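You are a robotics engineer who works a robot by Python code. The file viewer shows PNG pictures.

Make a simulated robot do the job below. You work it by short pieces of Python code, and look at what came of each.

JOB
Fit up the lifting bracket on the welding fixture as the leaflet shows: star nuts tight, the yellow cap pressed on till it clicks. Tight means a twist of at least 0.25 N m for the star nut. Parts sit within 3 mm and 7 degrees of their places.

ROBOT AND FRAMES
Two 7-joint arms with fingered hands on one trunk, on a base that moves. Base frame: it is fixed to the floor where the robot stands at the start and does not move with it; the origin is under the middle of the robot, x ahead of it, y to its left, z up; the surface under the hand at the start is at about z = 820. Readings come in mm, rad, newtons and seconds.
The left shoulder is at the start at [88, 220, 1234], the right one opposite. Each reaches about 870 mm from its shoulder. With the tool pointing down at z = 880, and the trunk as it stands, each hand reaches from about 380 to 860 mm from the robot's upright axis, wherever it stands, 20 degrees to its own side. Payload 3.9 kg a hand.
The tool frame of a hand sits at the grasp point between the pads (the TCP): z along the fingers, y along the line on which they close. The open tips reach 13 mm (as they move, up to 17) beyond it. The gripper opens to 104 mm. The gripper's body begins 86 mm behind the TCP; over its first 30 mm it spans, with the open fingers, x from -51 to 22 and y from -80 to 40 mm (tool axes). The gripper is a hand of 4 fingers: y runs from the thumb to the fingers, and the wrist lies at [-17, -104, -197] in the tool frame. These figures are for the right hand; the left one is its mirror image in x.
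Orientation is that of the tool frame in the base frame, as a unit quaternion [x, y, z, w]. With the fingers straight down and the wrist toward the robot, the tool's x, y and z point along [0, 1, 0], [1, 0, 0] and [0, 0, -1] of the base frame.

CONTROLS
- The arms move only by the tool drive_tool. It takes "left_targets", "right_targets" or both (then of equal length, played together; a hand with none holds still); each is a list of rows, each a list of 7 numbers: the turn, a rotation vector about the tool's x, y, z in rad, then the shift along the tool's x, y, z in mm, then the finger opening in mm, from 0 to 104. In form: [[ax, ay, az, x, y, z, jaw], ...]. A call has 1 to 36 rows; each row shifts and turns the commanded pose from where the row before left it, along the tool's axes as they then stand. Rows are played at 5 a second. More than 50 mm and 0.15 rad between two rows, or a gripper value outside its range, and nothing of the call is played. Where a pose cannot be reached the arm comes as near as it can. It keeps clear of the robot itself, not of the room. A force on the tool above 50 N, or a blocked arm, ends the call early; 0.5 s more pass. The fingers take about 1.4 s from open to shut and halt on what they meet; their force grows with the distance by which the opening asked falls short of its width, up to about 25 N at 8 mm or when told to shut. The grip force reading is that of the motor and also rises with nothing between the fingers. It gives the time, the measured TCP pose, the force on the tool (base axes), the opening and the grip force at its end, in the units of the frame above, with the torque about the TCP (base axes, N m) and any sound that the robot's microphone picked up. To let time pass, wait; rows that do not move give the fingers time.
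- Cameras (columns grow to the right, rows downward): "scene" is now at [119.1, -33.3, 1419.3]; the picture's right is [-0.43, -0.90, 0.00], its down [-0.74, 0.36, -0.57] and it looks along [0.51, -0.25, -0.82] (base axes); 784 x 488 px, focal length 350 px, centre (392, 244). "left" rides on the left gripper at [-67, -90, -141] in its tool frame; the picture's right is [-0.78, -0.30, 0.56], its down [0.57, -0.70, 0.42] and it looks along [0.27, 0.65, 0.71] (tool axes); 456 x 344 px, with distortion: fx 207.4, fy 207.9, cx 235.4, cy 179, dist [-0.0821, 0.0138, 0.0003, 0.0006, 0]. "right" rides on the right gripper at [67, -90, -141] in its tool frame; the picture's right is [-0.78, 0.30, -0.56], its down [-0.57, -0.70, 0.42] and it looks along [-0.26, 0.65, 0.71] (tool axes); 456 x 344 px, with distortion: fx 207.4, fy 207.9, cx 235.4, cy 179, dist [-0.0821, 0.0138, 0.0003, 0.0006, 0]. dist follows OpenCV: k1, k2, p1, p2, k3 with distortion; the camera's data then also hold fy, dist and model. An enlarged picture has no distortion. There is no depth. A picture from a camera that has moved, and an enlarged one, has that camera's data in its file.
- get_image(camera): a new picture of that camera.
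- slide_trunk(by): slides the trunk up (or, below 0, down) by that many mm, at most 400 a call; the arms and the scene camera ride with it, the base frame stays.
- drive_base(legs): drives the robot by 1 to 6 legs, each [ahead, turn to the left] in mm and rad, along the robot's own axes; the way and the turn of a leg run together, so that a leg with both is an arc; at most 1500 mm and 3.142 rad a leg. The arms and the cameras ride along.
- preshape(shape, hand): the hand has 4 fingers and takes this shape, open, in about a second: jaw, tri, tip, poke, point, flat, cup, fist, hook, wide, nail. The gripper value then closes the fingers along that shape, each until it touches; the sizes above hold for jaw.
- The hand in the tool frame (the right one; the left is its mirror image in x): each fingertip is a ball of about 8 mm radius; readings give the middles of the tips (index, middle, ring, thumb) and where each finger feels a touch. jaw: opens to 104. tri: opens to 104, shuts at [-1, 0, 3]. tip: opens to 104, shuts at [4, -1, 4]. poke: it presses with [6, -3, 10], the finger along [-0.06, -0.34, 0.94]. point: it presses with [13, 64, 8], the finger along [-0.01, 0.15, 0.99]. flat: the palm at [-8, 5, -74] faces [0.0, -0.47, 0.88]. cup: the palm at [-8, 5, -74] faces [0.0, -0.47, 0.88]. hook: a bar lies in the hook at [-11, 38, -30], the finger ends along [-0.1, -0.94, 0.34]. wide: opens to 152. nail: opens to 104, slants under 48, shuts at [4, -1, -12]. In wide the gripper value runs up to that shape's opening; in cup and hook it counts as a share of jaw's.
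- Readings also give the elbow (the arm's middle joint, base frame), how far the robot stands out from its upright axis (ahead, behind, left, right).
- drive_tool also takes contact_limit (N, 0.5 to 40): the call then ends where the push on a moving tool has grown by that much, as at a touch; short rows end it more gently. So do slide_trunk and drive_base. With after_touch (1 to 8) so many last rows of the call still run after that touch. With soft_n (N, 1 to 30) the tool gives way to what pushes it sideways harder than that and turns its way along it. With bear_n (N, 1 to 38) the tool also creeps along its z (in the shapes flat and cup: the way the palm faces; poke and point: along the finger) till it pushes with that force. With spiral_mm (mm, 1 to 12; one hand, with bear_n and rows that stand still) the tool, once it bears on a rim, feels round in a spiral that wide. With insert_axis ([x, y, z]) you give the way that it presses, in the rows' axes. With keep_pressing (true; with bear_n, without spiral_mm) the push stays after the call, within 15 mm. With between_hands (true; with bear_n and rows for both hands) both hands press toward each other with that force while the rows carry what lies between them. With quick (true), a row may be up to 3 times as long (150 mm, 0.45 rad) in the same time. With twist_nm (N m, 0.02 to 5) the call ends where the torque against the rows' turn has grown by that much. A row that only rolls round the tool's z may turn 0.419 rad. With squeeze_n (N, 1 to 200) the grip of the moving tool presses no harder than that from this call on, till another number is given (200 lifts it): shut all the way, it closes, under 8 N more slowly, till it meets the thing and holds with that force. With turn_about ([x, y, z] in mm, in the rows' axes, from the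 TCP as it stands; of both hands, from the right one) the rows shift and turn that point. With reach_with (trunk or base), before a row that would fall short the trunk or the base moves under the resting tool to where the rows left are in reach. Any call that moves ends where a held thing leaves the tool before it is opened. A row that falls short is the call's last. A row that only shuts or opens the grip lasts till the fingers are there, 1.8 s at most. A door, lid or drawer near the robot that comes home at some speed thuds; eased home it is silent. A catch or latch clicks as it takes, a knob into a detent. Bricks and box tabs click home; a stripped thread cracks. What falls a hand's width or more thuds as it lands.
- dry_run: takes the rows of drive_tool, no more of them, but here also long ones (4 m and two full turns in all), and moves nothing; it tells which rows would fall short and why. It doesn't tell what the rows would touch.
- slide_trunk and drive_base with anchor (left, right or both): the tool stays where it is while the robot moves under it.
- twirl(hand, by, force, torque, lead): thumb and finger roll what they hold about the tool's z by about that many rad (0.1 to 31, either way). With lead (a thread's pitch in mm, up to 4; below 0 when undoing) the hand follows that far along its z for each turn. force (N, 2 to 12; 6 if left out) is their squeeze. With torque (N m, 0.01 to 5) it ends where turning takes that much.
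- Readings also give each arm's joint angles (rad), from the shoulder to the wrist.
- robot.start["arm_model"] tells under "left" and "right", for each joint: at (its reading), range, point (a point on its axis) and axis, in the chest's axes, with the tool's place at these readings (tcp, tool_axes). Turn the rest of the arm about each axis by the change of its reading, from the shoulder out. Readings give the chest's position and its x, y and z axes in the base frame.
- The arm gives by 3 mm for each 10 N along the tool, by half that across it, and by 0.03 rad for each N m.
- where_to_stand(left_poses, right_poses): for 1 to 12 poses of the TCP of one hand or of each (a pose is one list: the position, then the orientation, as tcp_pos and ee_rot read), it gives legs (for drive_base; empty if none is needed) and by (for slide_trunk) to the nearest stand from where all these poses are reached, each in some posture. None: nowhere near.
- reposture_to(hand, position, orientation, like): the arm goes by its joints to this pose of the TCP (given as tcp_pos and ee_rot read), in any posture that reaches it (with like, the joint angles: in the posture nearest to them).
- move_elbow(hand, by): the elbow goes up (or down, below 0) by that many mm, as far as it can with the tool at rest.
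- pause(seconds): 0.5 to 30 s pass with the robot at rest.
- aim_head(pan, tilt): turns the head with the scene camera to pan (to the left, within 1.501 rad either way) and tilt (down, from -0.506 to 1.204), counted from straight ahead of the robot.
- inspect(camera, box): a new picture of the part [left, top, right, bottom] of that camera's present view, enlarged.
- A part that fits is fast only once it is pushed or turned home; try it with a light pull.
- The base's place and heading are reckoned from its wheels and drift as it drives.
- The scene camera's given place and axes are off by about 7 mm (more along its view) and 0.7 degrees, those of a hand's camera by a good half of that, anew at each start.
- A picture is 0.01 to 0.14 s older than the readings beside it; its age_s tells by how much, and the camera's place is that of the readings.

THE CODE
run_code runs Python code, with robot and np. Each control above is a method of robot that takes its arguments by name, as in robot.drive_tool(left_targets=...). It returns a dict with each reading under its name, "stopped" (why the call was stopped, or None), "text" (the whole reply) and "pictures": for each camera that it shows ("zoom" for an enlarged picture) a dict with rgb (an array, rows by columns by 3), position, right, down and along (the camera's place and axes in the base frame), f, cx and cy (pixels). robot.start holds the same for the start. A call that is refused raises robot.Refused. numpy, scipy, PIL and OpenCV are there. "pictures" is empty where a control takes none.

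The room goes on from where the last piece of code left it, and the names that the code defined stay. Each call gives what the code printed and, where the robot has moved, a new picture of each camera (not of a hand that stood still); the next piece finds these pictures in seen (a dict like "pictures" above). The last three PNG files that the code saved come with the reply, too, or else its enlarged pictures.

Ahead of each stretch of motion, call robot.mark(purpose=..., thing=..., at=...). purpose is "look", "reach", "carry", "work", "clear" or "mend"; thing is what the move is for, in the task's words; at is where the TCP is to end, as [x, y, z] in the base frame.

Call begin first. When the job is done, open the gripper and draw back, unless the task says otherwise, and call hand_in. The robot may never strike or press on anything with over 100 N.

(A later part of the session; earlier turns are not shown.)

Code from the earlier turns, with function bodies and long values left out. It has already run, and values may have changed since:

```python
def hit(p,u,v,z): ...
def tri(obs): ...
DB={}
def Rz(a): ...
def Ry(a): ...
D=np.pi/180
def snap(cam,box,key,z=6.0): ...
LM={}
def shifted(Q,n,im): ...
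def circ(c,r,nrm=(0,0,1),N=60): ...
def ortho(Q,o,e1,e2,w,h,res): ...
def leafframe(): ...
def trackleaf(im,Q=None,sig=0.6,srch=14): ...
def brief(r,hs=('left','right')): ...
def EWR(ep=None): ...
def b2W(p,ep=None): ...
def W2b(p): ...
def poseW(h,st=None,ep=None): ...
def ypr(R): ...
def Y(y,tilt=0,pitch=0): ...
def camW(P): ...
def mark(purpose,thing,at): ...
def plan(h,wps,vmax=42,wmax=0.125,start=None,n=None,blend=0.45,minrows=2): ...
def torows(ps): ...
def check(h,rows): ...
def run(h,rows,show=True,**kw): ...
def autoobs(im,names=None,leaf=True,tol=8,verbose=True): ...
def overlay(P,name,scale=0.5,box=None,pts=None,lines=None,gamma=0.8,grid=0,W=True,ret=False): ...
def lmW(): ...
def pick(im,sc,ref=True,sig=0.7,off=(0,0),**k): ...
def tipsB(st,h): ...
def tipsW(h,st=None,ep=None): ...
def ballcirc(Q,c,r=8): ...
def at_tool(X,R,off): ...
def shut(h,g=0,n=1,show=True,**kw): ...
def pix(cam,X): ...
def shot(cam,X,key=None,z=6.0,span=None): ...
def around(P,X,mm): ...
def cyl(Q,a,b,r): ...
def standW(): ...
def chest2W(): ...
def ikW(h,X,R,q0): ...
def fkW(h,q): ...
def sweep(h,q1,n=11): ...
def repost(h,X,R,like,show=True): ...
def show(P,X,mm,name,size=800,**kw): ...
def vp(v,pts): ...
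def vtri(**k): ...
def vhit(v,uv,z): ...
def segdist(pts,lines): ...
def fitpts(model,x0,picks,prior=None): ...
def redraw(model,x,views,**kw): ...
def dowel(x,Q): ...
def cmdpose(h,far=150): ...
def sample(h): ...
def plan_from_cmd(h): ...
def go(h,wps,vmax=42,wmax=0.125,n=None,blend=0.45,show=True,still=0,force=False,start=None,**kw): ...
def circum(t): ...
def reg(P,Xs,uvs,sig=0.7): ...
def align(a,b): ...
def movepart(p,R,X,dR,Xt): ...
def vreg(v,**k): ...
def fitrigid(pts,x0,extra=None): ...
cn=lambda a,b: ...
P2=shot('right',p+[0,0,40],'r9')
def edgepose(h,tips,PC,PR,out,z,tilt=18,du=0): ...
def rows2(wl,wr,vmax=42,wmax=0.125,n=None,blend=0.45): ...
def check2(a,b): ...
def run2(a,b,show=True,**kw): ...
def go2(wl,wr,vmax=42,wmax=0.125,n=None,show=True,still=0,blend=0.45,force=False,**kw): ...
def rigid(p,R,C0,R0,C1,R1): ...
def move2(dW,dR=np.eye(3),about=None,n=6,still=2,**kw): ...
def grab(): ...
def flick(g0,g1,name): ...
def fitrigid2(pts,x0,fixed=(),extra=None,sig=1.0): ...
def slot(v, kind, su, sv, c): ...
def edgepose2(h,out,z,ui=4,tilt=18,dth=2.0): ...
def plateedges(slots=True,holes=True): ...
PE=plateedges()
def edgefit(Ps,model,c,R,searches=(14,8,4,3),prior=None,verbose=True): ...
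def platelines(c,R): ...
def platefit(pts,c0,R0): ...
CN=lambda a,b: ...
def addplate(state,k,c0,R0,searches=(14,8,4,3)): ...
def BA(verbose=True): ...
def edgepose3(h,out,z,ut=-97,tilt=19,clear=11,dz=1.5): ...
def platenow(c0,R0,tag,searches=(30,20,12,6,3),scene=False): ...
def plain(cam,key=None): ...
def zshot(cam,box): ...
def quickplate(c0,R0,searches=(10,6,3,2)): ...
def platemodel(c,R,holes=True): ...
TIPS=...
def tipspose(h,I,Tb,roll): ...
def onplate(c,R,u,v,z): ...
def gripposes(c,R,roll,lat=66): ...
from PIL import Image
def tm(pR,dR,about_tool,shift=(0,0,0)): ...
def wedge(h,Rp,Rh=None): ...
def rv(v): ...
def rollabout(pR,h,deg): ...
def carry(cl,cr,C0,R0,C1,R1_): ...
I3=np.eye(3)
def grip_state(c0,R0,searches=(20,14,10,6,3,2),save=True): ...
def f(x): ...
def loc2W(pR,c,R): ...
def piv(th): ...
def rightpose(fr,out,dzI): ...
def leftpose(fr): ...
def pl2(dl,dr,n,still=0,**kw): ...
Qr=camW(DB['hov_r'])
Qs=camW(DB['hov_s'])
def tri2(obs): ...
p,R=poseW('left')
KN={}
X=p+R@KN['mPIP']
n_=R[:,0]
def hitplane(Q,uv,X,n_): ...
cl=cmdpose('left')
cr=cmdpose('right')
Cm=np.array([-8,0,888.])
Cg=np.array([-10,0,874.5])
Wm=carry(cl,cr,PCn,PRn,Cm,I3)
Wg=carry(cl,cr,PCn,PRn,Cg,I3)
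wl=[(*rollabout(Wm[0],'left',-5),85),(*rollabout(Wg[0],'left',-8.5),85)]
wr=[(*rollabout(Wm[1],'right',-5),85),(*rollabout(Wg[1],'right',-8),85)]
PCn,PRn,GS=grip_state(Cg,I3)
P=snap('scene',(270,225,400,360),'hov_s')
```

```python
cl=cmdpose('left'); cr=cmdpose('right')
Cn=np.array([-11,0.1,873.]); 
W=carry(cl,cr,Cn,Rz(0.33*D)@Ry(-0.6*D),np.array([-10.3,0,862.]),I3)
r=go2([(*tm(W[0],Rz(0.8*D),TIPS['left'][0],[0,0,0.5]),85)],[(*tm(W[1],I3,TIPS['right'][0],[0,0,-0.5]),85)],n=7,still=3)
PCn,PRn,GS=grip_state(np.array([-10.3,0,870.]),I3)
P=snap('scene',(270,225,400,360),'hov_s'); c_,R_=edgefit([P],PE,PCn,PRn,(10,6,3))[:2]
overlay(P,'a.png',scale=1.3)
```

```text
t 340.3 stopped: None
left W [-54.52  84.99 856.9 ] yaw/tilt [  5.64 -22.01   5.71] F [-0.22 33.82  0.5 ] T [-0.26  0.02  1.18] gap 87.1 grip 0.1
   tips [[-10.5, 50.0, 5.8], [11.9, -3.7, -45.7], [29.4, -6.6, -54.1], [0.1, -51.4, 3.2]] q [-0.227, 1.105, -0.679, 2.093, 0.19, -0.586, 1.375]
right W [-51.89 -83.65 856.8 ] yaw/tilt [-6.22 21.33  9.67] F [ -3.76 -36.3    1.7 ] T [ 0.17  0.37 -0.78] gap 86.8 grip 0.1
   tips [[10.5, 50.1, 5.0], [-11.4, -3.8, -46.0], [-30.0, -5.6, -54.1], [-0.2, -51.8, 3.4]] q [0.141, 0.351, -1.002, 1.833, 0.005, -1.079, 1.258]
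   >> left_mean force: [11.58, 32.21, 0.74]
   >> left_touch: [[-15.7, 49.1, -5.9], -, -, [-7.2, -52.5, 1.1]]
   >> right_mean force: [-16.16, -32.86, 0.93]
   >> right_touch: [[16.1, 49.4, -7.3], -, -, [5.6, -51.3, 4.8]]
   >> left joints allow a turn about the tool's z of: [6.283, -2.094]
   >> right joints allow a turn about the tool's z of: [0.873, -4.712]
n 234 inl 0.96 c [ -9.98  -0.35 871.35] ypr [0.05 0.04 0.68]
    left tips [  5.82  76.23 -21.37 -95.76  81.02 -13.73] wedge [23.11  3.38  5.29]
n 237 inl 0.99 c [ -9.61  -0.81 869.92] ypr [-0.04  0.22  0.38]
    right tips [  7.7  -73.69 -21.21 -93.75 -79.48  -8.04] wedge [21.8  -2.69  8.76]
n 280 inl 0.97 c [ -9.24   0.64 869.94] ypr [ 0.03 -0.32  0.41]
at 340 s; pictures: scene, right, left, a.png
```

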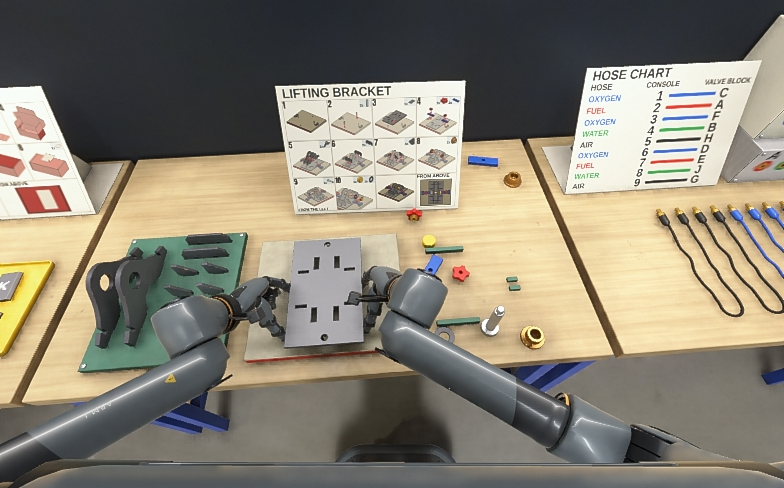

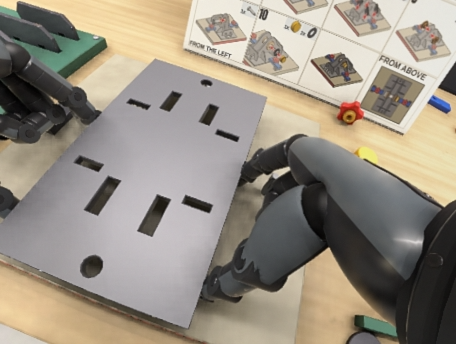

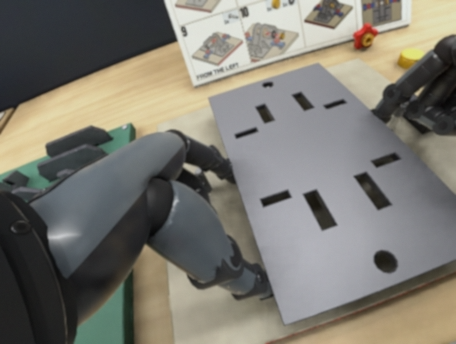

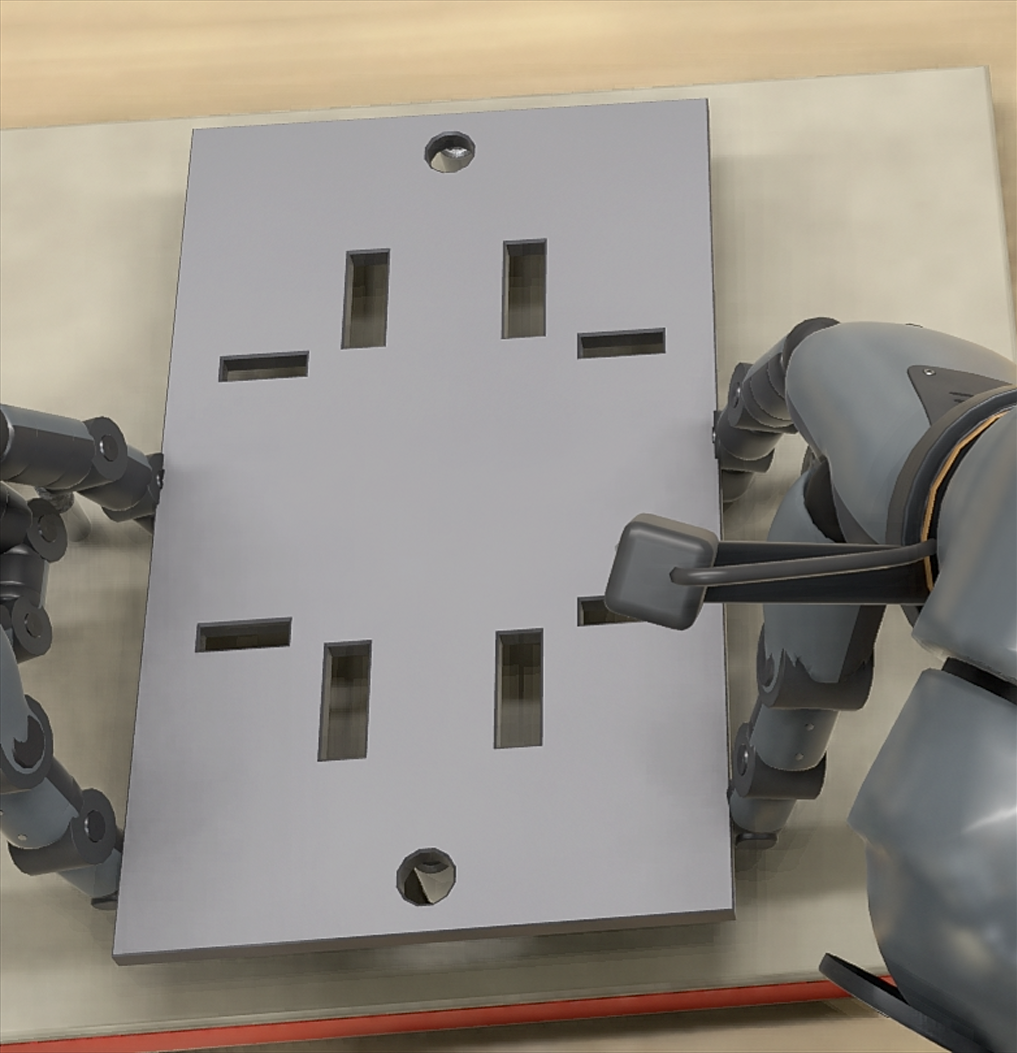

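```python
PC=np.array([-9.7,-0.3,870.2]); PR=I3.copy()
def gp(h,I,T,roll,c=None):
    s=1 if h=='left' else -1
    c=PC if c is None else c
    return loc2W(tipspose(h,np.array([I[0],s*I[1],I[2]],float),np.array([T[0],s*T[1],T[2]],float),roll),c,PR)
F1={'left':gp('left',(6,78.8,-20),(-95,83,-13),23),'right':gp('right',(7,78.8,-20),(-94,83.5,-8),23)}
F2={h:gp(h,(-7,82,-13),(-107,84,-7),22) for h in ('left','right')}
mark('work','base plate',(F2['left'][0]+F2['right'][0])/2)
r=go2([(*F1['left'],85)],[(*F1['right'],85)],n=9)
PCn,PRn,GS=grip_state(PC,I3)
```

```text
t 342.6 stopped: None
left W [-53.47  86.46 853.5 ] yaw/tilt [  5.83 -22.39   6.2 ] F [-0.69  2.09  0.9 ] T [-0.02  0.02 -0.04] gap 86.3 grip 0.0
   tips [[-10.5, 49.0, 4.5], [11.9, -3.7, -45.7], [29.4, -6.6, -54.1], [-2.3, -51.3, 4.0]] q [-0.215, 1.127, -0.695, 2.084, 0.197, -0.56, 1.396]
right W [-51.79 -88.43 857.1 ] yaw/tilt [-6.83 22.07  9.31] F [-1.65 -2.13  0.7 ] T [-0.02  0.    0.08] gap 84.8 grip 0.1
   tips [[11.0, 48.5, 4.5], [-11.4, -3.8, -46.0], [-30.0, -5.6, -54.1], [3.2, -49.7, 4.4]] q [0.136, 0.372, -1.002, 1.847, -0.002, -1.065, 1.279]
   >> left_touch: [[-18.8, 49.6, -8.6], -, -, [-10.0, -51.0, -0.6]]
   >> right_touch: [-, -, -, [8.7, -49.9, 5.5]]
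   >> left joints allow a turn about the tool's z of: [6.283, -2.094]
   >> right joints allow a turn about the tool's z of: [1.047, -4.887]
n 228 inl 0.97 c [ -9.89  -0.38 871.2 ] ypr [0.1  0.08 0.23]
    left tips [  5.93  78.28 -23.04 -94.43  80.19 -15.84] wedge [23.1   3.34  5.66]
n 233 inl 0.99 c [ -9.71  -0.03 870.06] ypr [-0.07  0.18  0.1 ]
    right tips [  6.64 -79.33 -20.06 -91.17 -81.04  -8.49] wedge [22.85 -3.25  8.43]
at 343 s; pictures: scene, right, left, 2530_zoom.png, 2531_zoom.png
```

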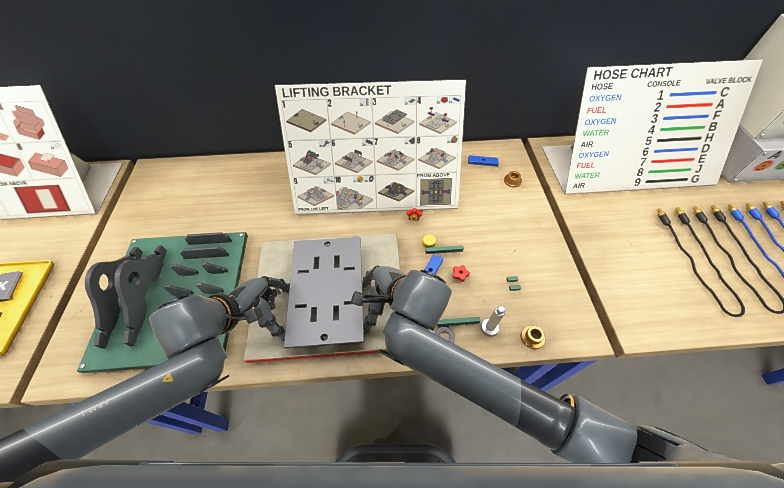

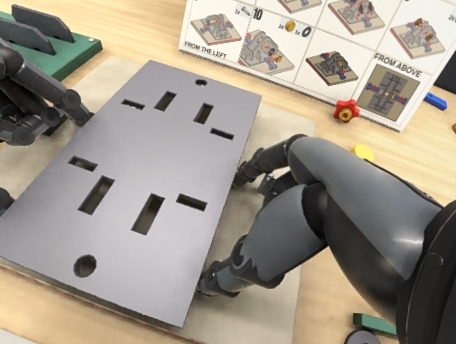

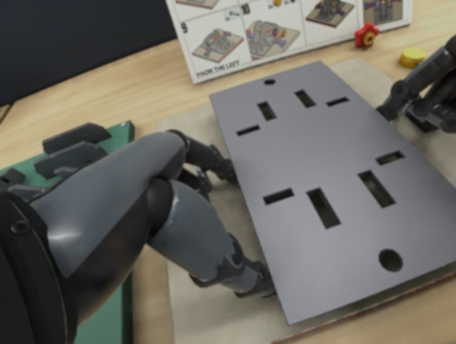

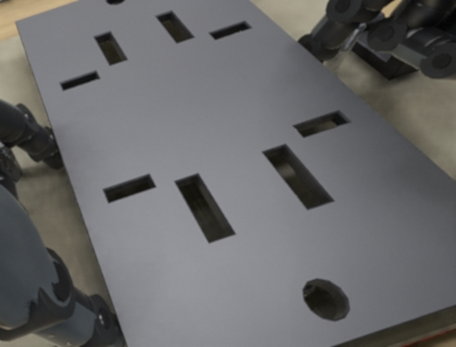

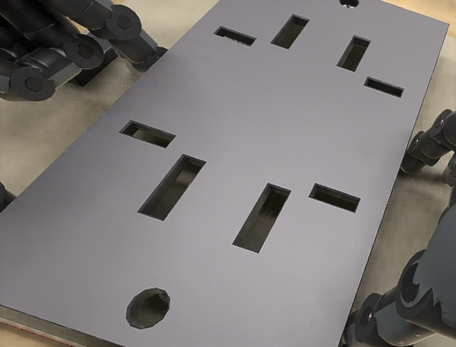

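```python
Fm={'left':gp('left',(3,81.5,-19),(-98,87,-12),23),'right':gp('right',(4,81.5,-19),(-97,87,-8),23)}
F2={h:gp(h,(-7,83,-12.5 if h=='right' else -11.5),(-107,87.5,-7),22) for h in ('left','right')}
r=go2([(*Fm['left'],85),(*F2['left'],85)],[(*Fm['right'],85),(*F2['right'],85)],n=7)
PCn,PRn,GS=grip_state(PC,I3)
P=snap('scene',(270,225,400,360),'hov_s'); c_,R_=edgefit([P],PE,PCn,PRn,(10,6,3))[:2]
P1=shot('scene',[-112,0,866],'hn',z=6,span=60); P2=shot('scene',[104,0,866],'hf',z=6,span=60)
show(P1,[-113,0,866],50,'a.png'); show(P2,[102,0,866],50,'b.png')
```

```text
t 344.5 stopped: None
left W [-67.01  90.84 861.  ] yaw/tilt [  5.38 -21.96   4.74] F [ 0.07 -0.19 -1.3 ] T [-0.05  0.01 -0.01] gap 86.9 grip 0.1
   tips [[-10.5, 49.0, 4.5], [11.9, -3.7, -45.7], [29.4, -6.6, -54.1], [-0.6, -51.6, 2.8]] q [-0.297, 1.134, -0.649, 2.131, 0.124, -0.562, 1.419]
right W [-66.67 -92.05 861.5 ] yaw/tilt [-5.56 21.79  5.41] F [0.53 0.31 0.2 ] T [-0.02 -0.01  0.03] gap 82.5 grip 0.0
   tips [[11.0, 48.5, 4.5], [-11.4, -3.8, -46.0], [-30.0, -5.6, -54.1], [-0.5, -51.1, 2.7]] q [0.072, 0.396, -1.026, 1.899, -0.12, -1.042, 1.309]
   >> left joints allow a turn about the tool's z of: [6.283, -2.094]
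   >> right joints allow a turn about the tool's z of: [1.047, -4.887]
n 242 inl 0.97 c [ -9.59  -0.44 871.06] ypr [ 0.09 -0.08 -0.  ]
    left tips [  -7.85   82.96  -14.03 -108.72   86.6    -8.32] wedge [22.28  3.52  4.47]
n 257 inl 1.00 c [ -9.83  -0.86 870.18] ypr [ 0.01  0.1  -0.33]
    right tips [  -7.88  -82.24  -13.5  -107.85  -87.43   -7.57] wedge [22.52 -3.52  4.95]
n 286 inl 1.00 c [ -9.34   0.71 870.02] ypr [ 0.02 -0.33 -0.22]
Traceback (most recent call last):
  File "code119", line 6, in <module>
    P1=shot('scene',[-112,0,866],'hn',z=6,span=60); P2=shot('scene',[104,0,866],'hf',z=6,span=60)
  File "code28", line 7, in shot
    u,v=pix(cam,X); W,H=SZ[cam]; tw,th=(W/z,H/z) if span is None else span
                                 ^^^^^
TypeError: cannot unpack non-iterable int object
at 344 s; pictures: scene, right, left, 2548_zoom.png, 2549_zoom.png, 2550_zoom.png
```

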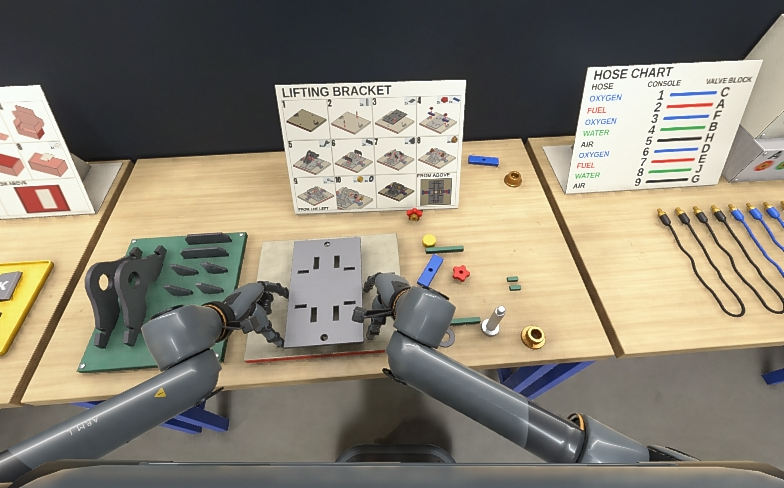

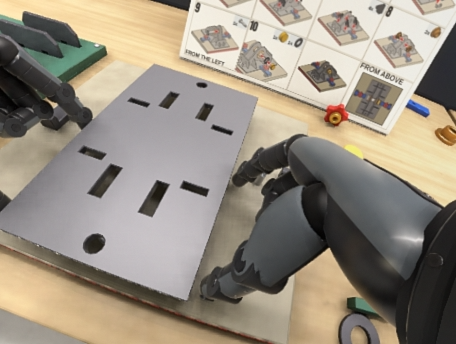

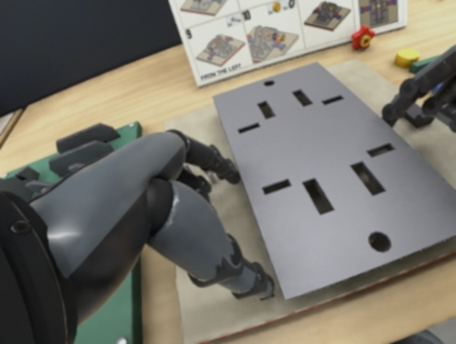

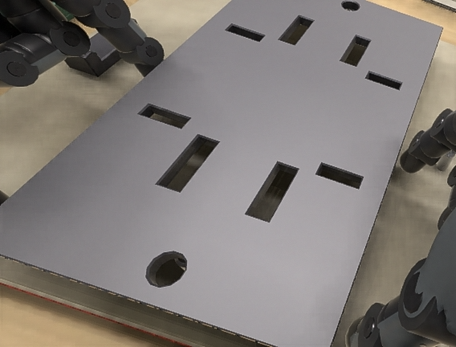

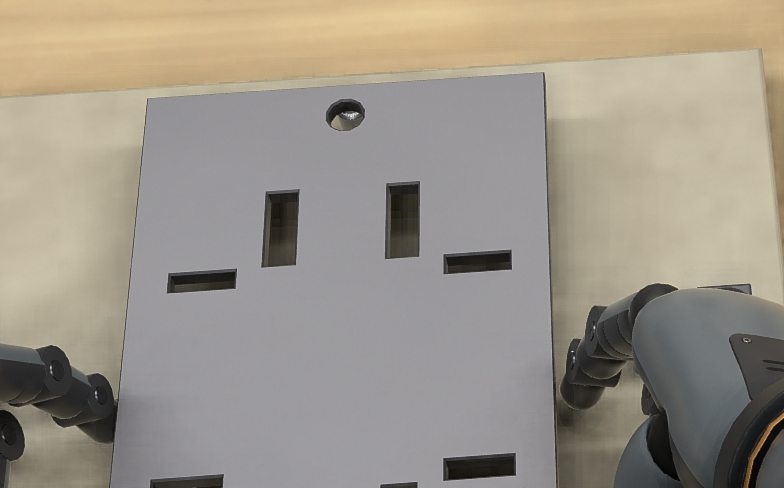

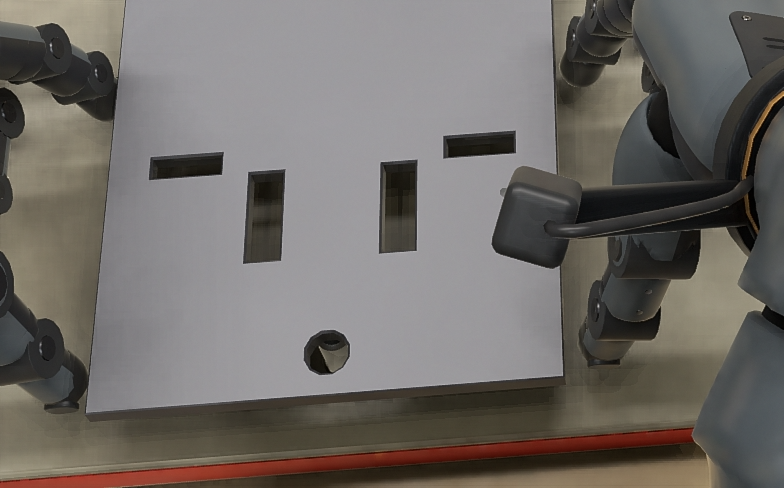

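```python
P=snap('scene',(235,220,420,370),'hov_s'); c_,R_=edgefit([P],PE,PCn,PRn,(10,6,3))[:2]
print([k for k in LM.keys()][:40])
L=lmW(); print({k:v for k,v in L.items() if not k.startswith('L')} if isinstance(L,dict) else L)
lines=platelines(c_,R_)
dl=[circ([s*107.95,0,z],6) for s in (1,-1) for z in (861,840.7)]
show(P,[-113,0,866],30,'a.png',lines=dl); show(P,[102,0,866],30,'b.png',lines=dl)
```

```text
n 286 inl 1.00 c [ -9.36   0.71 870.06] ypr [ 0.01 -0.33 -0.21]
['bush1', 'bush2', 'cap', 'clamp1', 'clamp2', 'dowelL', 'dowelR', 'farhole', 'fix_bl', 'fix_br', 'fix_fl', 'fix_fr', 'leafBL', 'leafBR', 'leafTL', 'leafTR', 'nearhole', 'nut1', 'nut2', 'pl_bl', 'pl_br', 'pl_fl', 'pl_fr', 'pl_hf', 'pl_hn', 'scr_bl', 'scr_br', 'scr_fl', 'scr_fr', 'studL', 'studR', 'lf0', 'lf1', 'lf10', 'lf11', 'lf12', 'lf13', 'lf14', 'lf15', 'lf16']
{'bush1': array([-133.85, -415.03,  844.81]), 'bush2': array([ 300.84, -491.57,  847.94]), 'cap': array([ 122.19, -210.12,  837.26]), 'clamp1': array([  38.08, -227.5 ,  832.22]), 'clamp2': array([ 384.58, -429.97,  832.38]), 'dowelL': array([-60.11, 314.8 , 862.31]), 'dowelR': array([-60.2 , 254.77, 862.29]), 'farhole': array([107.95,   0.  , 840.24]), 'fix_bl': array([139.55, 159.68, 839.04]), 'fix_br': array([ 140.18, -159.16,  839.01]), 'fix_fl': array([-138.38,  158.53,  839.02]), 'fix_fr': array([-138.68, -158.96,  839.03]), 'leafBL': array([230.12,  93.43, 826.48]), 'leafBR': array([ 216.42, -326.22,  826.83]), 'leafTL': array([ 379.52,   88.84, 1086.75]), 'leafTR': array([ 366.13, -331.1 , 1086.78]), 'nearhole': array([-107.95,    0.  ,  840.22]), 'nut1': array([  23.15, -311.26,  840.8 ]), 'nut2': array([ 163.52, -282.33,  840.81]), 'pl_bl': array([ 183.35, -374.07,  829.19]), 'pl_br': array([ 183.51, -523.15,  829.39]), 'pl_fl': array([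 -59.26, -375.05,  841.17]), 'pl_fr': array([ -58.87, -524.  ,  841.27]), 'pl_hf': array([ 170.35, -448.86,  829.67]), 'pl_hn': array([ -45.51, -449.42,  840.6 ]), 'scr_bl': array([165.82, 466.16, 839.16]), 'scr_br': array([165.94, 214.04, 839.15]), 'scr_fl': array([-126.31,  465.78,  839.15]), 'scr_fr': array([-126.12,  213.83,  839.12]), 'studL': array([ -0.04, 104.98, 875.11]), 'studR': array([   0.08, -104.94,  875.1 ]), 'lf0': array([ 360.19,   45.28, 1055.43]), 'lf1': array([ 332.3 ,   46.26, 1006.68]), 'lf10': array([289.43, -97.  , 940.72]), 'lf11': array([245.47, -95.55, 864.15]), 'lf12': array([ 353.07, -171.36, 1055.54]), 'lf13': array([ 325.25, -170.46, 1006.68]), 'lf14': array([ 287.15, -169.16,  940.69]), 'lf15': array([ 243.23, -167.74,  864.02]), 'lf16': array([ 351.32, -231.57, 1055.39]), 'lf17': array([ 323.28, -230.63, 1006.75]), 'lf18': array([ 349.47, -287.74, 1055.43]), 'lf19': array([ 321.47, -286.84, 1006.73]), 'lf2': array([294.17,  47.39, 940.68]), 'lf3': array([250.01,  48.83, 864.23]), 'lf4': array([ 357.85,  -26.92, 1055.44]), 'lf5': array([ 329.96,  -26.03, 1006.68]), 'lf6': array([291.88, -24.82, 940.68]), 'lf7': array([247.79, -23.35, 864.23]), 'lf8': array([ 355.56,  -99.16, 1055.43]), 'lf9': array([ 327.53,  -98.24, 1006.66]), 'P13c1-1': array([ 227.41, -530.75,  828.32]), 'P13c11': array([ 250.88, -382.96,  828.26]), 'P13g-1-1': array([  71.77, -480.15,  834.16]), 'P13g-11': array([  87.14, -383.06,  834.13]), 'P13g1-1': array([ 150.98, -492.68,  831.17]), 'P13g11': array([ 166.36, -395.59,  831.15]), 'P13hf': array([ 225.88, -454.77,  828.62]), 'P13hn': array([  12.28, -421.03,  836.72]), 'P15c-1-1': array([ -11.08, -493.21,  848.09]), 'P15c1-1': array([ 228.68, -534.84,  827.67]), 'P15c11': array([ 254.05, -387.1 ,  827.57]), 'P15g-1-1':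 array([  73.47, -481.78,  841.59]), 'P15g-11': array([  90.05, -385.13,  841.63]), 'P15g1-1': array([ 152.38, -495.47,  834.74]), 'P15g11': array([ 168.99, -398.64,  834.71]), 'P15hf': array([ 227.71, -458.62,  828.99]), 'P15hn': array([  15.04, -421.9 ,  847.51])}
Traceback (most recent call last):
  File "code120", line 6, in <module>
    show(P,[-113,0,866],30,'a.png',lines=dl); show(P,[102,0,866],30,'b.png',lines=dl)
    ~~~~^^^^^^^^^^^^^^^^^^^^^^^^^^^^^^^^^^^^
  File "code34", line 4, in show
    b=around(P,X,mm); sc=size/(b[2]-b[0]); VIEW[name[0]]=(P,b,sc); return overlay(P,name,sc,b,**kw)
                                                                          ~~~~~~~^^^^^^^^^^^^^^^^^^
  File "code24", line 17, in overlay
    if isinstance(L,tuple): L,col=L
                            ^^^^^
ValueError: too many values to unpack (expected 2)
at 344 s; pictures: 2554_zoom.png, 2555_zoom.png, 2556_zoom.png
```

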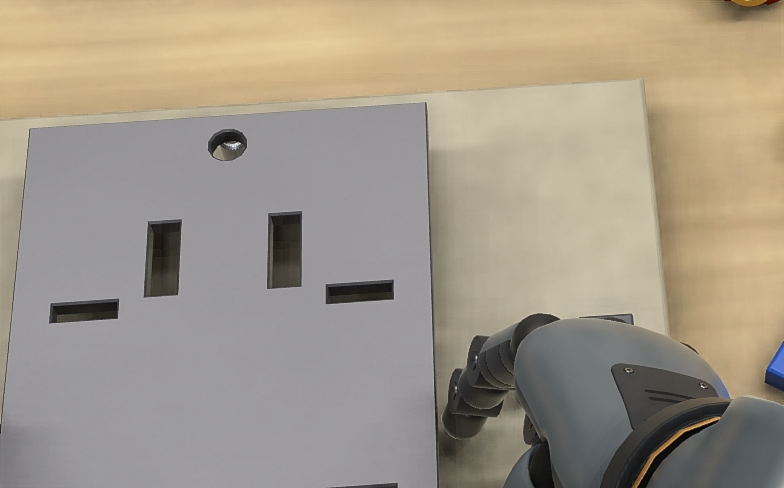

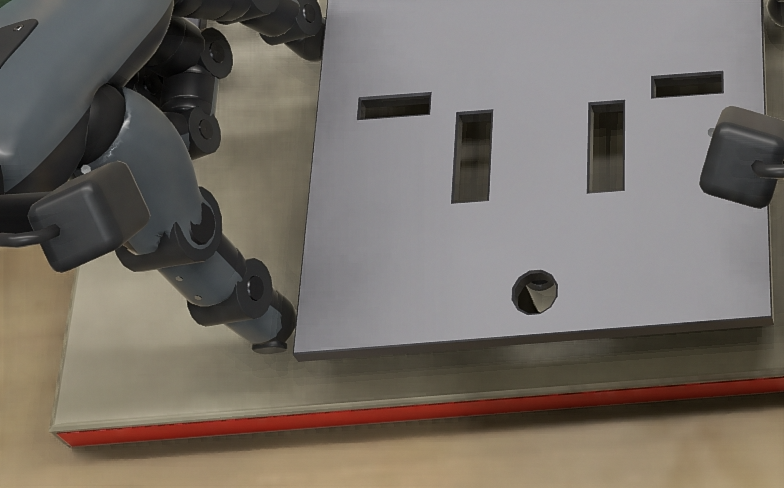

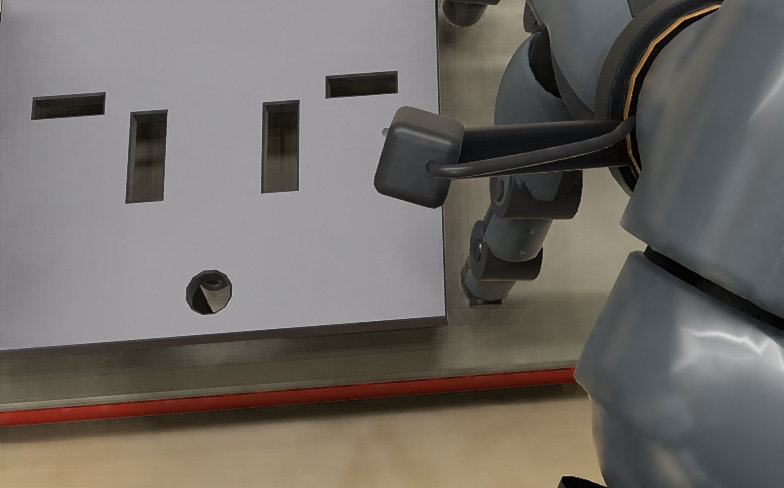

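```python
def cc(c,r,nrm=(0,0,1)):
    X=circ(c,r,nrm)[0]; return np.vstack([X,X[:1]])
dl=[cc([s*107.95,0,z],6) for s in (1,-1) for z in (860.5,)]
fx=np.array([L['fix_bl'],L['fix_br'],L['fix_fr'],L['fix_fl'],L['fix_bl']])
ims=[]
for X,mm in (([-113,0,866],30),([102,0,866],30),(L['fix_br'],30),(L['fix_fl'],30)):
    show(P,X,mm,'a.png',size=500,lines=dl+[fx]); ims.append(Image.open('a.png').copy())
def grid(ims,name,cols=2):
    w=max(i.width for i in ims); h=max(i.height for i in ims); rows=(len(ims)+cols-1)//cols
    G=Image.new('RGB',(w*cols,h*rows))
    for k,i in enumerate(ims): G.paste(i,((k%cols)*w,(k//cols)*h))
    G.save(name)
grid(ims,'a.png')
```

```text
at 344 s; pictures: a.png
```

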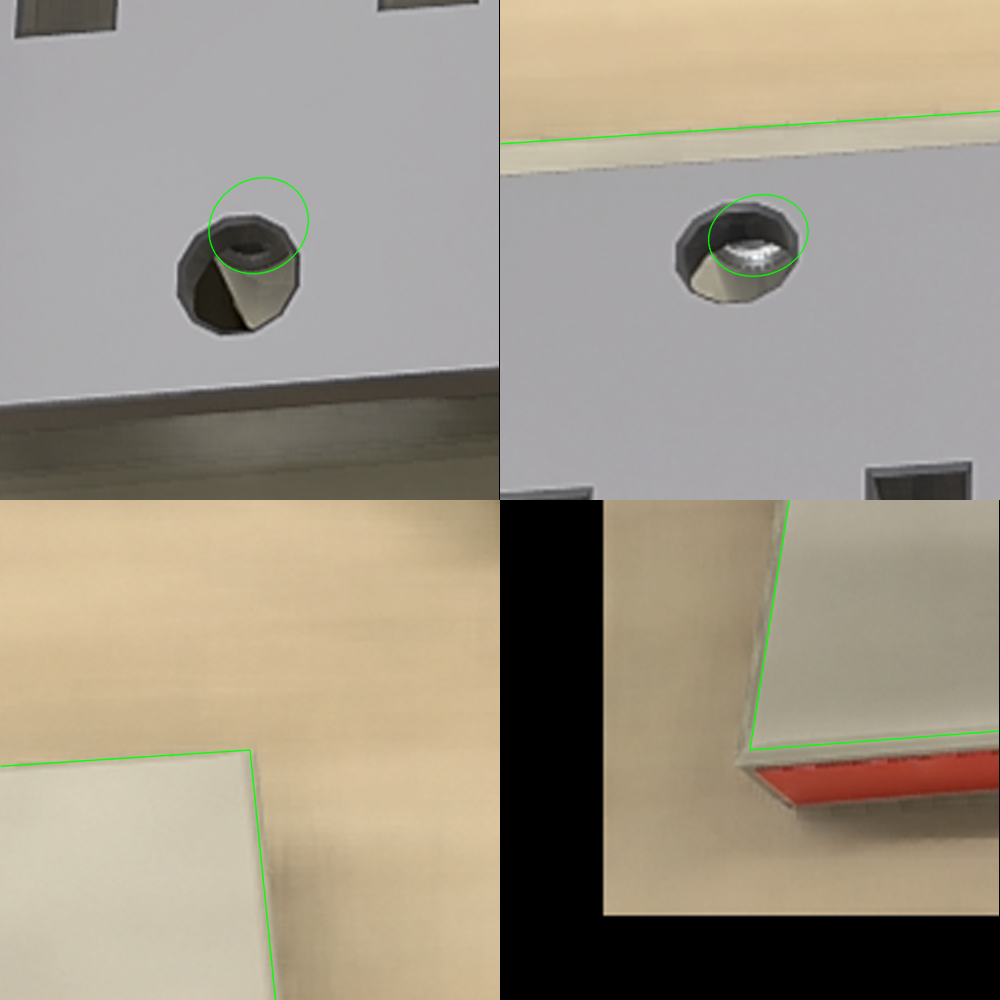

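```python
print('landing cmd - free',W[0][0]-F1['left'][0],W[1][0]-F1['right'][0])
mark('work','base plate',[-57,0,855])
cl=cmdpose('left'); cr=cmdpose('right')
L1=tm(cl,Rz(2.2*D),[0,0,0],[0,-15,2.5]); R1=tm(cr,Rz(-2.4*D),[0,0,0],[0,14.7,2.5])
r=go2([(*L1,85)],[(*R1,85)],n=6,still=2)
PCn,PRn,GS=grip_state(PC,I3)
```

```text
landing cmd - free [ -2.9  -18.71   5.02] [-2.6  20.62  4.77]
t 346.5 stopped: None
left W [-65.47  85.65 862.1 ] yaw/tilt [  8.14 -20.96   4.86] F [-1.21 18.69  0.4 ] T [0.   0.05 0.11] gap 84.3 grip 0.0
   tips [[-11.2, 49.1, 5.5], [11.9, -3.7, -45.7], [29.4, -6.6, -54.1], [3.3, -52.2, 1.5]] q [-0.302, 1.084, -0.644, 2.145, 0.08, -0.641, 1.445]
right W [-66.04 -85.82 862.5 ] yaw/tilt [-8.68 20.94  5.74] F [  0.2  -17.15  -1.1 ] T [0.02 0.17 0.07] gap 85.3 grip 0.0
   tips [[11.0, 48.5, 4.5], [-11.4, -3.8, -46.0], [-30.0, -5.6, -54.1], [-3.0, -50.5, 2.9]] q [0.065, 0.346, -1.03, 1.874, -0.175, -1.089, 1.349]
   >> left_mean force: [4.91, 17.06, -1.02]
   >> left_touch: [[-16.8, 48.1, 1.0], -, -, [-2.9, -51.3, 4.1]]
   >> right_mean force: [-6.14, -15.36, -0.87]
   >> right_touch: [[16.3, 48.4, 1.5], -, -, [3.7, -51.2, 5.1]]
   >> left joints allow a turn about the tool's z of: [6.283, -2.094]
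   >> right joints allow a turn about the tool's z of: [0.873, -4.887]
n 241 inl 0.96 c [ -9.71  -0.99 870.59] ypr [-0.12 -0.02  0.67]
    left tips [  -5.99   79.55  -14.42 -108.13   83.03   -7.86] wedge [22.08  6.46  4.64]
n 253 inl 0.99 c [ -8.61  -1.67 869.3 ] ypr [-0.1   0.08  0.39]
    right tips [  -7.97  -78.01  -11.06 -107.78  -80.27   -5.46] wedge [21.13 -6.57  5.23]
at 346 s; pictures: scene, right, left, 2583_zoom.png, 2584_zoom.png
```

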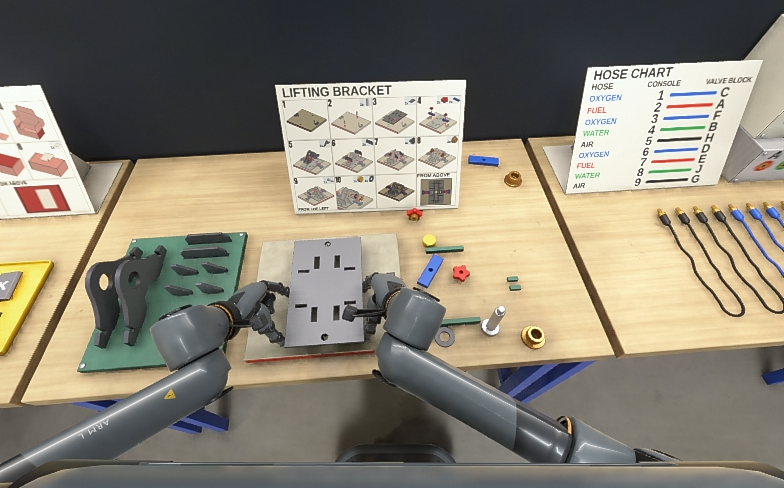

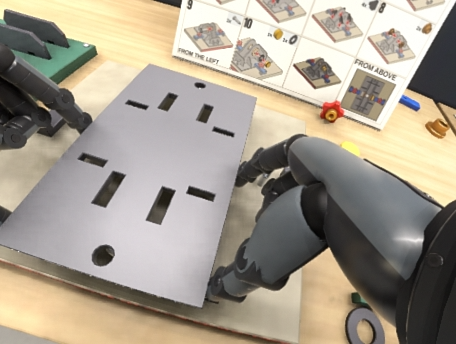

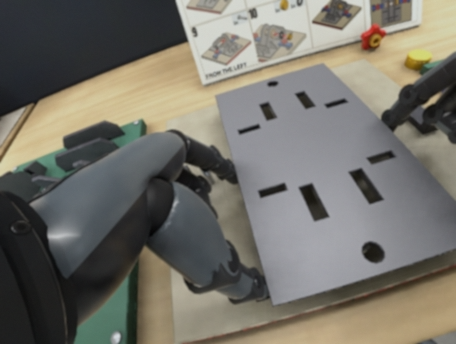

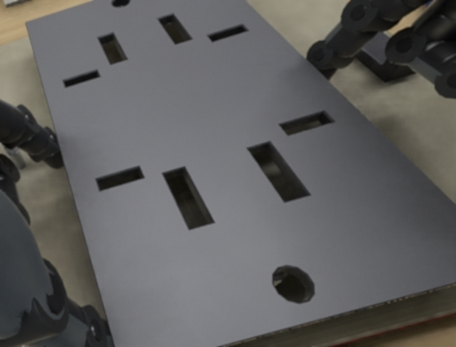

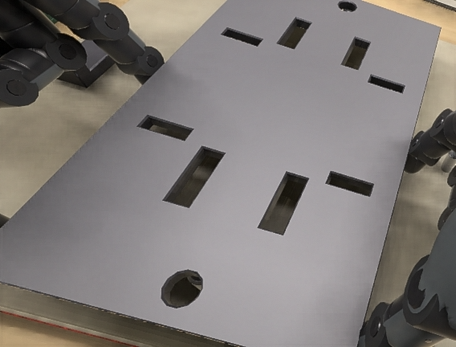

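```python
cl=cmdpose('left'); cr=cmdpose('right')
L1=tm(cl,Rz(-1.0*D),[0,0,0],[1,-2.5+1,2.5]); R1=tm(cr,Rz(1.0*D),[0,0,0],[1,2.5+1,3.0])
L2=(L1[0]+[9.5,0,0],L1[1]); R2=(R1[0]+[9.5,0,0],R1[1])
r=go2([(*L1,85),(*L2,85)],[(*R1,85),(*R2,85)],n=11,still=3)
PCn,PRn,GS=grip_state(np.array([0,0,865.]),I3)
P=snap('scene',(235,220,420,370),'hov_s'); c_,R_=edgefit([P],PE,PCn,PRn,(10,6,3))[:2]
ims=[]
for X,mm in (([-108,0,866],30),([108,0,866],30)):
    show(P,X,mm,'a.png',size=500,lines=dl); ims.append(Image.open('a.png').copy())
grid(ims,'a.png')
```

```text
t 349.8 stopped: None
left W [-55.    88.23 859.6 ] yaw/tilt [  7.79 -20.05   5.4 ] F [-2.2  28.05 -7.7 ] T [0.18 0.15 0.08] gap 84.1 grip 0.0
   tips [[-11.0, 48.5, 4.0], [11.9, -3.7, -45.7], [29.4, -6.6, -54.1], [-0.5, -51.5, 2.5]] q [-0.25, 1.096, -0.665, 2.124, 0.133, -0.653, 1.419]
right W [-55.58 -86.34 858.4 ] yaw/tilt [-8.26 20.06  6.18] F [ -1.35 -28.    -9.1 ] T [-0.16  0.2   0.01] gap 84.2 grip 0.0
   tips [[10.7, 50.2, 3.9], [-11.4, -3.8, -46.0], [-30.0, -5.6, -54.1], [0.5, -52.2, 3.0]] q [0.094, 0.337, -1.019, 1.847, -0.143, -1.093, 1.325]
   >> left_mean force: [8.04, 26.95, -7.77]
   >> left_touch: [[-16.1, 51.5, 9.3], -, -, [-6.4, -52.3, 6.1]]
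   >> right_mean force: [-11.18, -24.55, -8.46]
   >> right_touch: [[15.8, 53.0, 7.9], -, -, [6.1, -53.0, 5.2]]
   >> left joints allow a turn about the tool's z of: [6.283, -2.094]
   >> right joints allow a turn about the tool's z of: [0.873, -4.712]
n 263 inl 0.94 c [ -0.15   0.38 858.21] ypr [-0.07  4.68  0.07]
    left tips [  -5.44   81.19   -3.42 -105.99   81.06   -4.98] wedge [20.63  5.98  0.43]
n 272 inl 0.94 c [  1.19   0.44 857.67] ypr [-0.23  4.72 -0.08]
    right tips [  -5.19  -80.81   -4.87 -108.09  -80.14   -5.65] wedge [20.73 -5.87  1.11]
n 283 inl 0.94 c [  2.24   0.88 857.81] ypr [-0.16  4.43 -0.06]
at 350 s; pictures: scene, right, left, a.png
```

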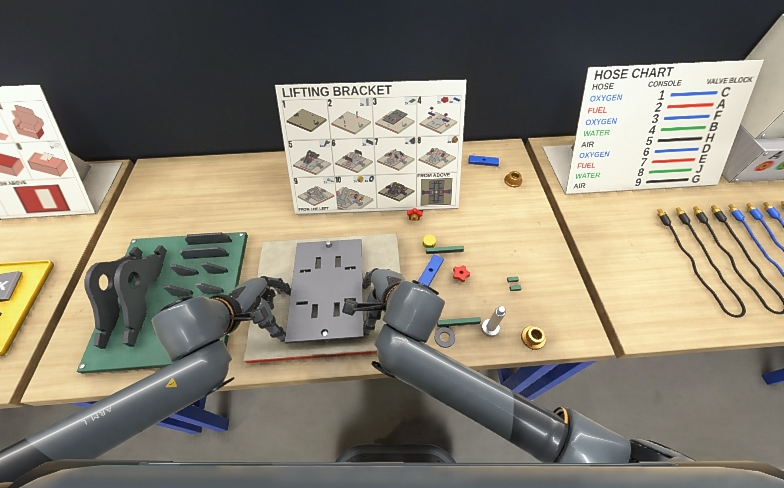

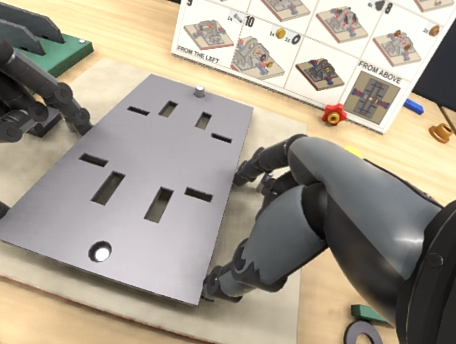

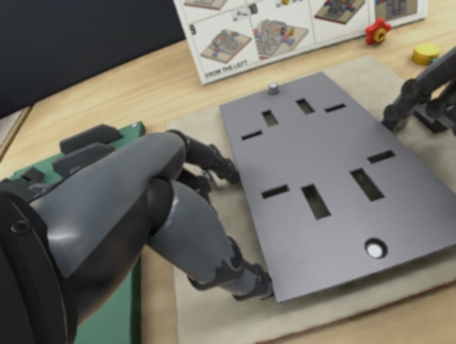

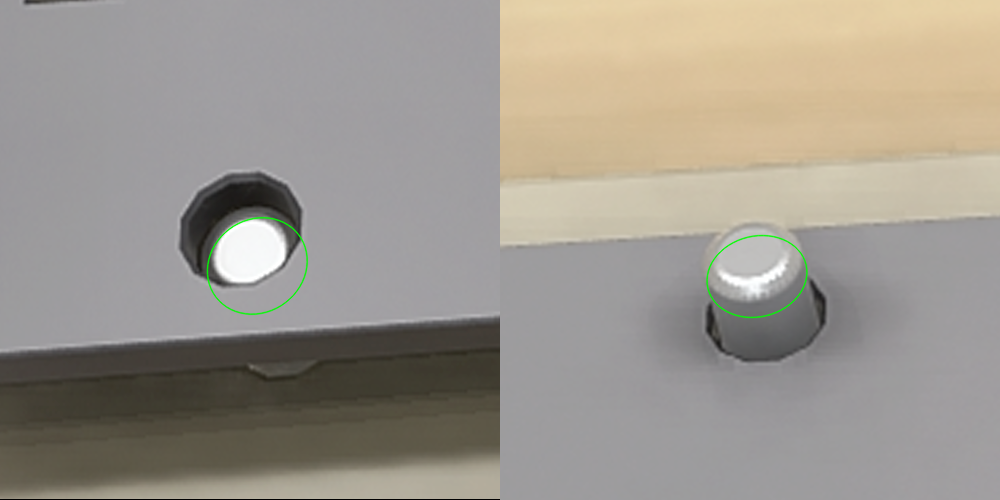

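```python
cl=cmdpose('left'); cr=cmdpose('right')
L1=tm(cl,Ry(-4.6*D),TIPS['left'][0],[-1.5,0,-3]); R1=tm(cr,Ry(-5.0*D),TIPS['right'][0],[-1.5,0,-2.5])
PC=np.array([0,0,848.7])
L2=gp('left',(-6,84,3),(-106,86,3),21); R2=gp('right',(-6,84,3),(-106,86,3),21)
mark('work','base plate',[-57,0,850])
r=go2([(*L1,85)],[(*R1,85)],n=6)
if r['stopped'] is None:
    mark('clear','base plate',[-57,0,852])
    r=go2([(*L2,85)],[(*R2,85)],n=8,still=1)
PCn,PRn,GS=grip_state(np.array([0,0,850.]),I3)
P=snap('scene',(235,220,420,370),'hov_s'); c_,R_=edgefit([P],PE,PCn,PRn,(10,6,3))[:2]
ims=[]
for X,mm in (([-108,0,856],30),([108,0,856],30)):
    show(P,X,mm,'a.png',size=500,lines=dl); ims.append(Image.open('a.png').copy())
grid(ims,'a.png')
```

```text
t 351.5 stopped: None
left W [-56.79  89.27 852.5 ] yaw/tilt [  5.85 -20.27   0.47] F [-0.87 25.66 -7.1 ] T [0.23 0.12 0.27] gap 82.4 grip 0.0
   tips [[-11.3, 50.1, 4.2], [11.9, -3.7, -45.7], [29.4, -6.6, -54.1], [-1.0, -50.9, 2.7]] q [-0.333, 1.011, -0.623, 2.082, -0.037, -0.585, 1.429]
right W [-56.03 -87.68 851.  ] yaw/tilt [-6.8  20.12  1.43] F [ -0.25 -26.94  -9.3 ] T [-0.19  0.58 -0.24] gap 84.9 grip 0.0
   tips [[10.8, 49.2, 3.2], [-11.4, -3.8, -46.0], [-30.0, -5.6, -54.1], [0.6, -51.2, 3.1]] q [0.054, 0.344, -1.038, 1.819, -0.269, -1.009, 1.37]
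   >> left_touch: [[-15.9, 54.6, 10.1], -, -, [-6.2, -51.6, 5.1]]
   >> right_touch: [[15.9, 53.2, 10.0], -, -, [5.7, -52.6, 5.1]]
   >> left joints allow a turn about the tool's z of: [5.76, -1.745]
   >> right joints allow a turn about the tool's z of: [0.873, -5.061]
t 353.8 stopped: None
left W [-56.47  91.53 853.1 ] yaw/tilt [  5.74 -21.02   1.76] F [ 1.   -0.37 -1.  ] T [ 0.01  0.01 -0.03] gap 84.1 grip 0.1
   tips [[-11.3, 50.1, 4.2], [11.9, -3.7, -45.7], [29.4, -6.6, -54.1], [-2.8, -51.4, 3.2]] q [-0.309, 1.047, -0.634, 2.079, 0.03, -0.567, 1.421]
right W [-56.85 -90.88 852.6 ] yaw/tilt [-5.97 20.85  1.8 ] F [ 0.49 -0.45  0.4 ] T [-0.    0.01 -0.02] gap 86.6 grip 0.0
   tips [[10.3, 50.5, 5.5], [-11.2, -3.9, -45.5], [-30.0, -5.6, -54.1], [2.9, -50.4, 3.6]] q [0.063, 0.367, -1.037, 1.829, -0.236, -0.993, 1.363]
   >> left joints allow a turn about the tool's z of: [5.934, -1.745]
   >> right joints allow a turn about the tool's z of: [0.873, -4.887]
n 259 inl 0.97 c [  0.23   0.19 848.49] ypr [-0.26 -0.07 -0.07]
    left tips [  -6.11   83.77    3.42 -107.96   82.53    4.34] wedge [21.02  5.37  1.71]
n 272 inl 0.99 c [  0.59  -0.02 849.06] ypr [-0.3  -0.05  0.17]
    right tips [  -5.7   -84.05    0.84 -106.86  -82.75    3.02] wedge [20.76 -5.04  1.71]
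n 282 inl 0.99 c [  1.22   0.34 847.88] ypr [-0.27 -0.4  -0.11]
at 354 s; pictures: scene, right, left, a.png
```

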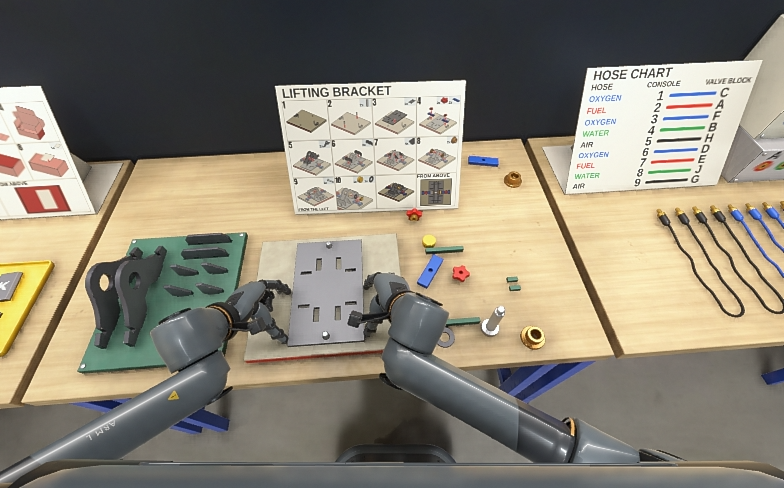

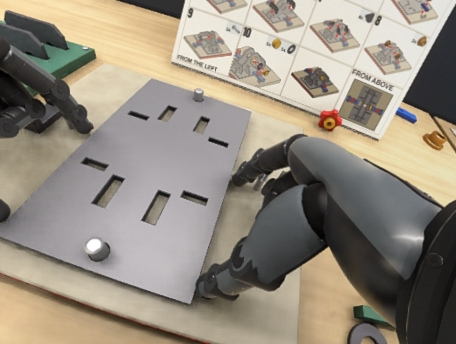

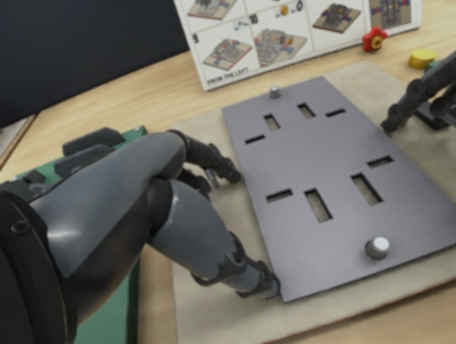

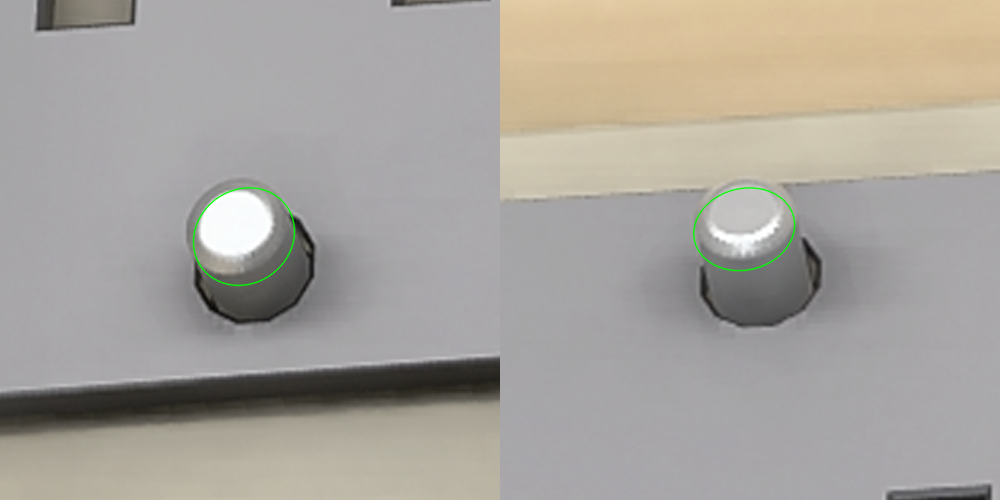

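```python
PC=np.array([0.4,0.1,848.7]); PR=Rz(-0.28*D)
P=snap('scene',(395,195,490,305),'parts_s'); overlay(P,'a.png',scale=1.6)
P2=snap('scene',(455,140,540,200),'far_s'); overlay(P2,'b.png',scale=1.6)
print(P['rgb'].shape,P2['rgb'].shape)
```

```text
(660, 783, 3) (488, 784, 3)
at 354 s; pictures: a.png, b.png
```

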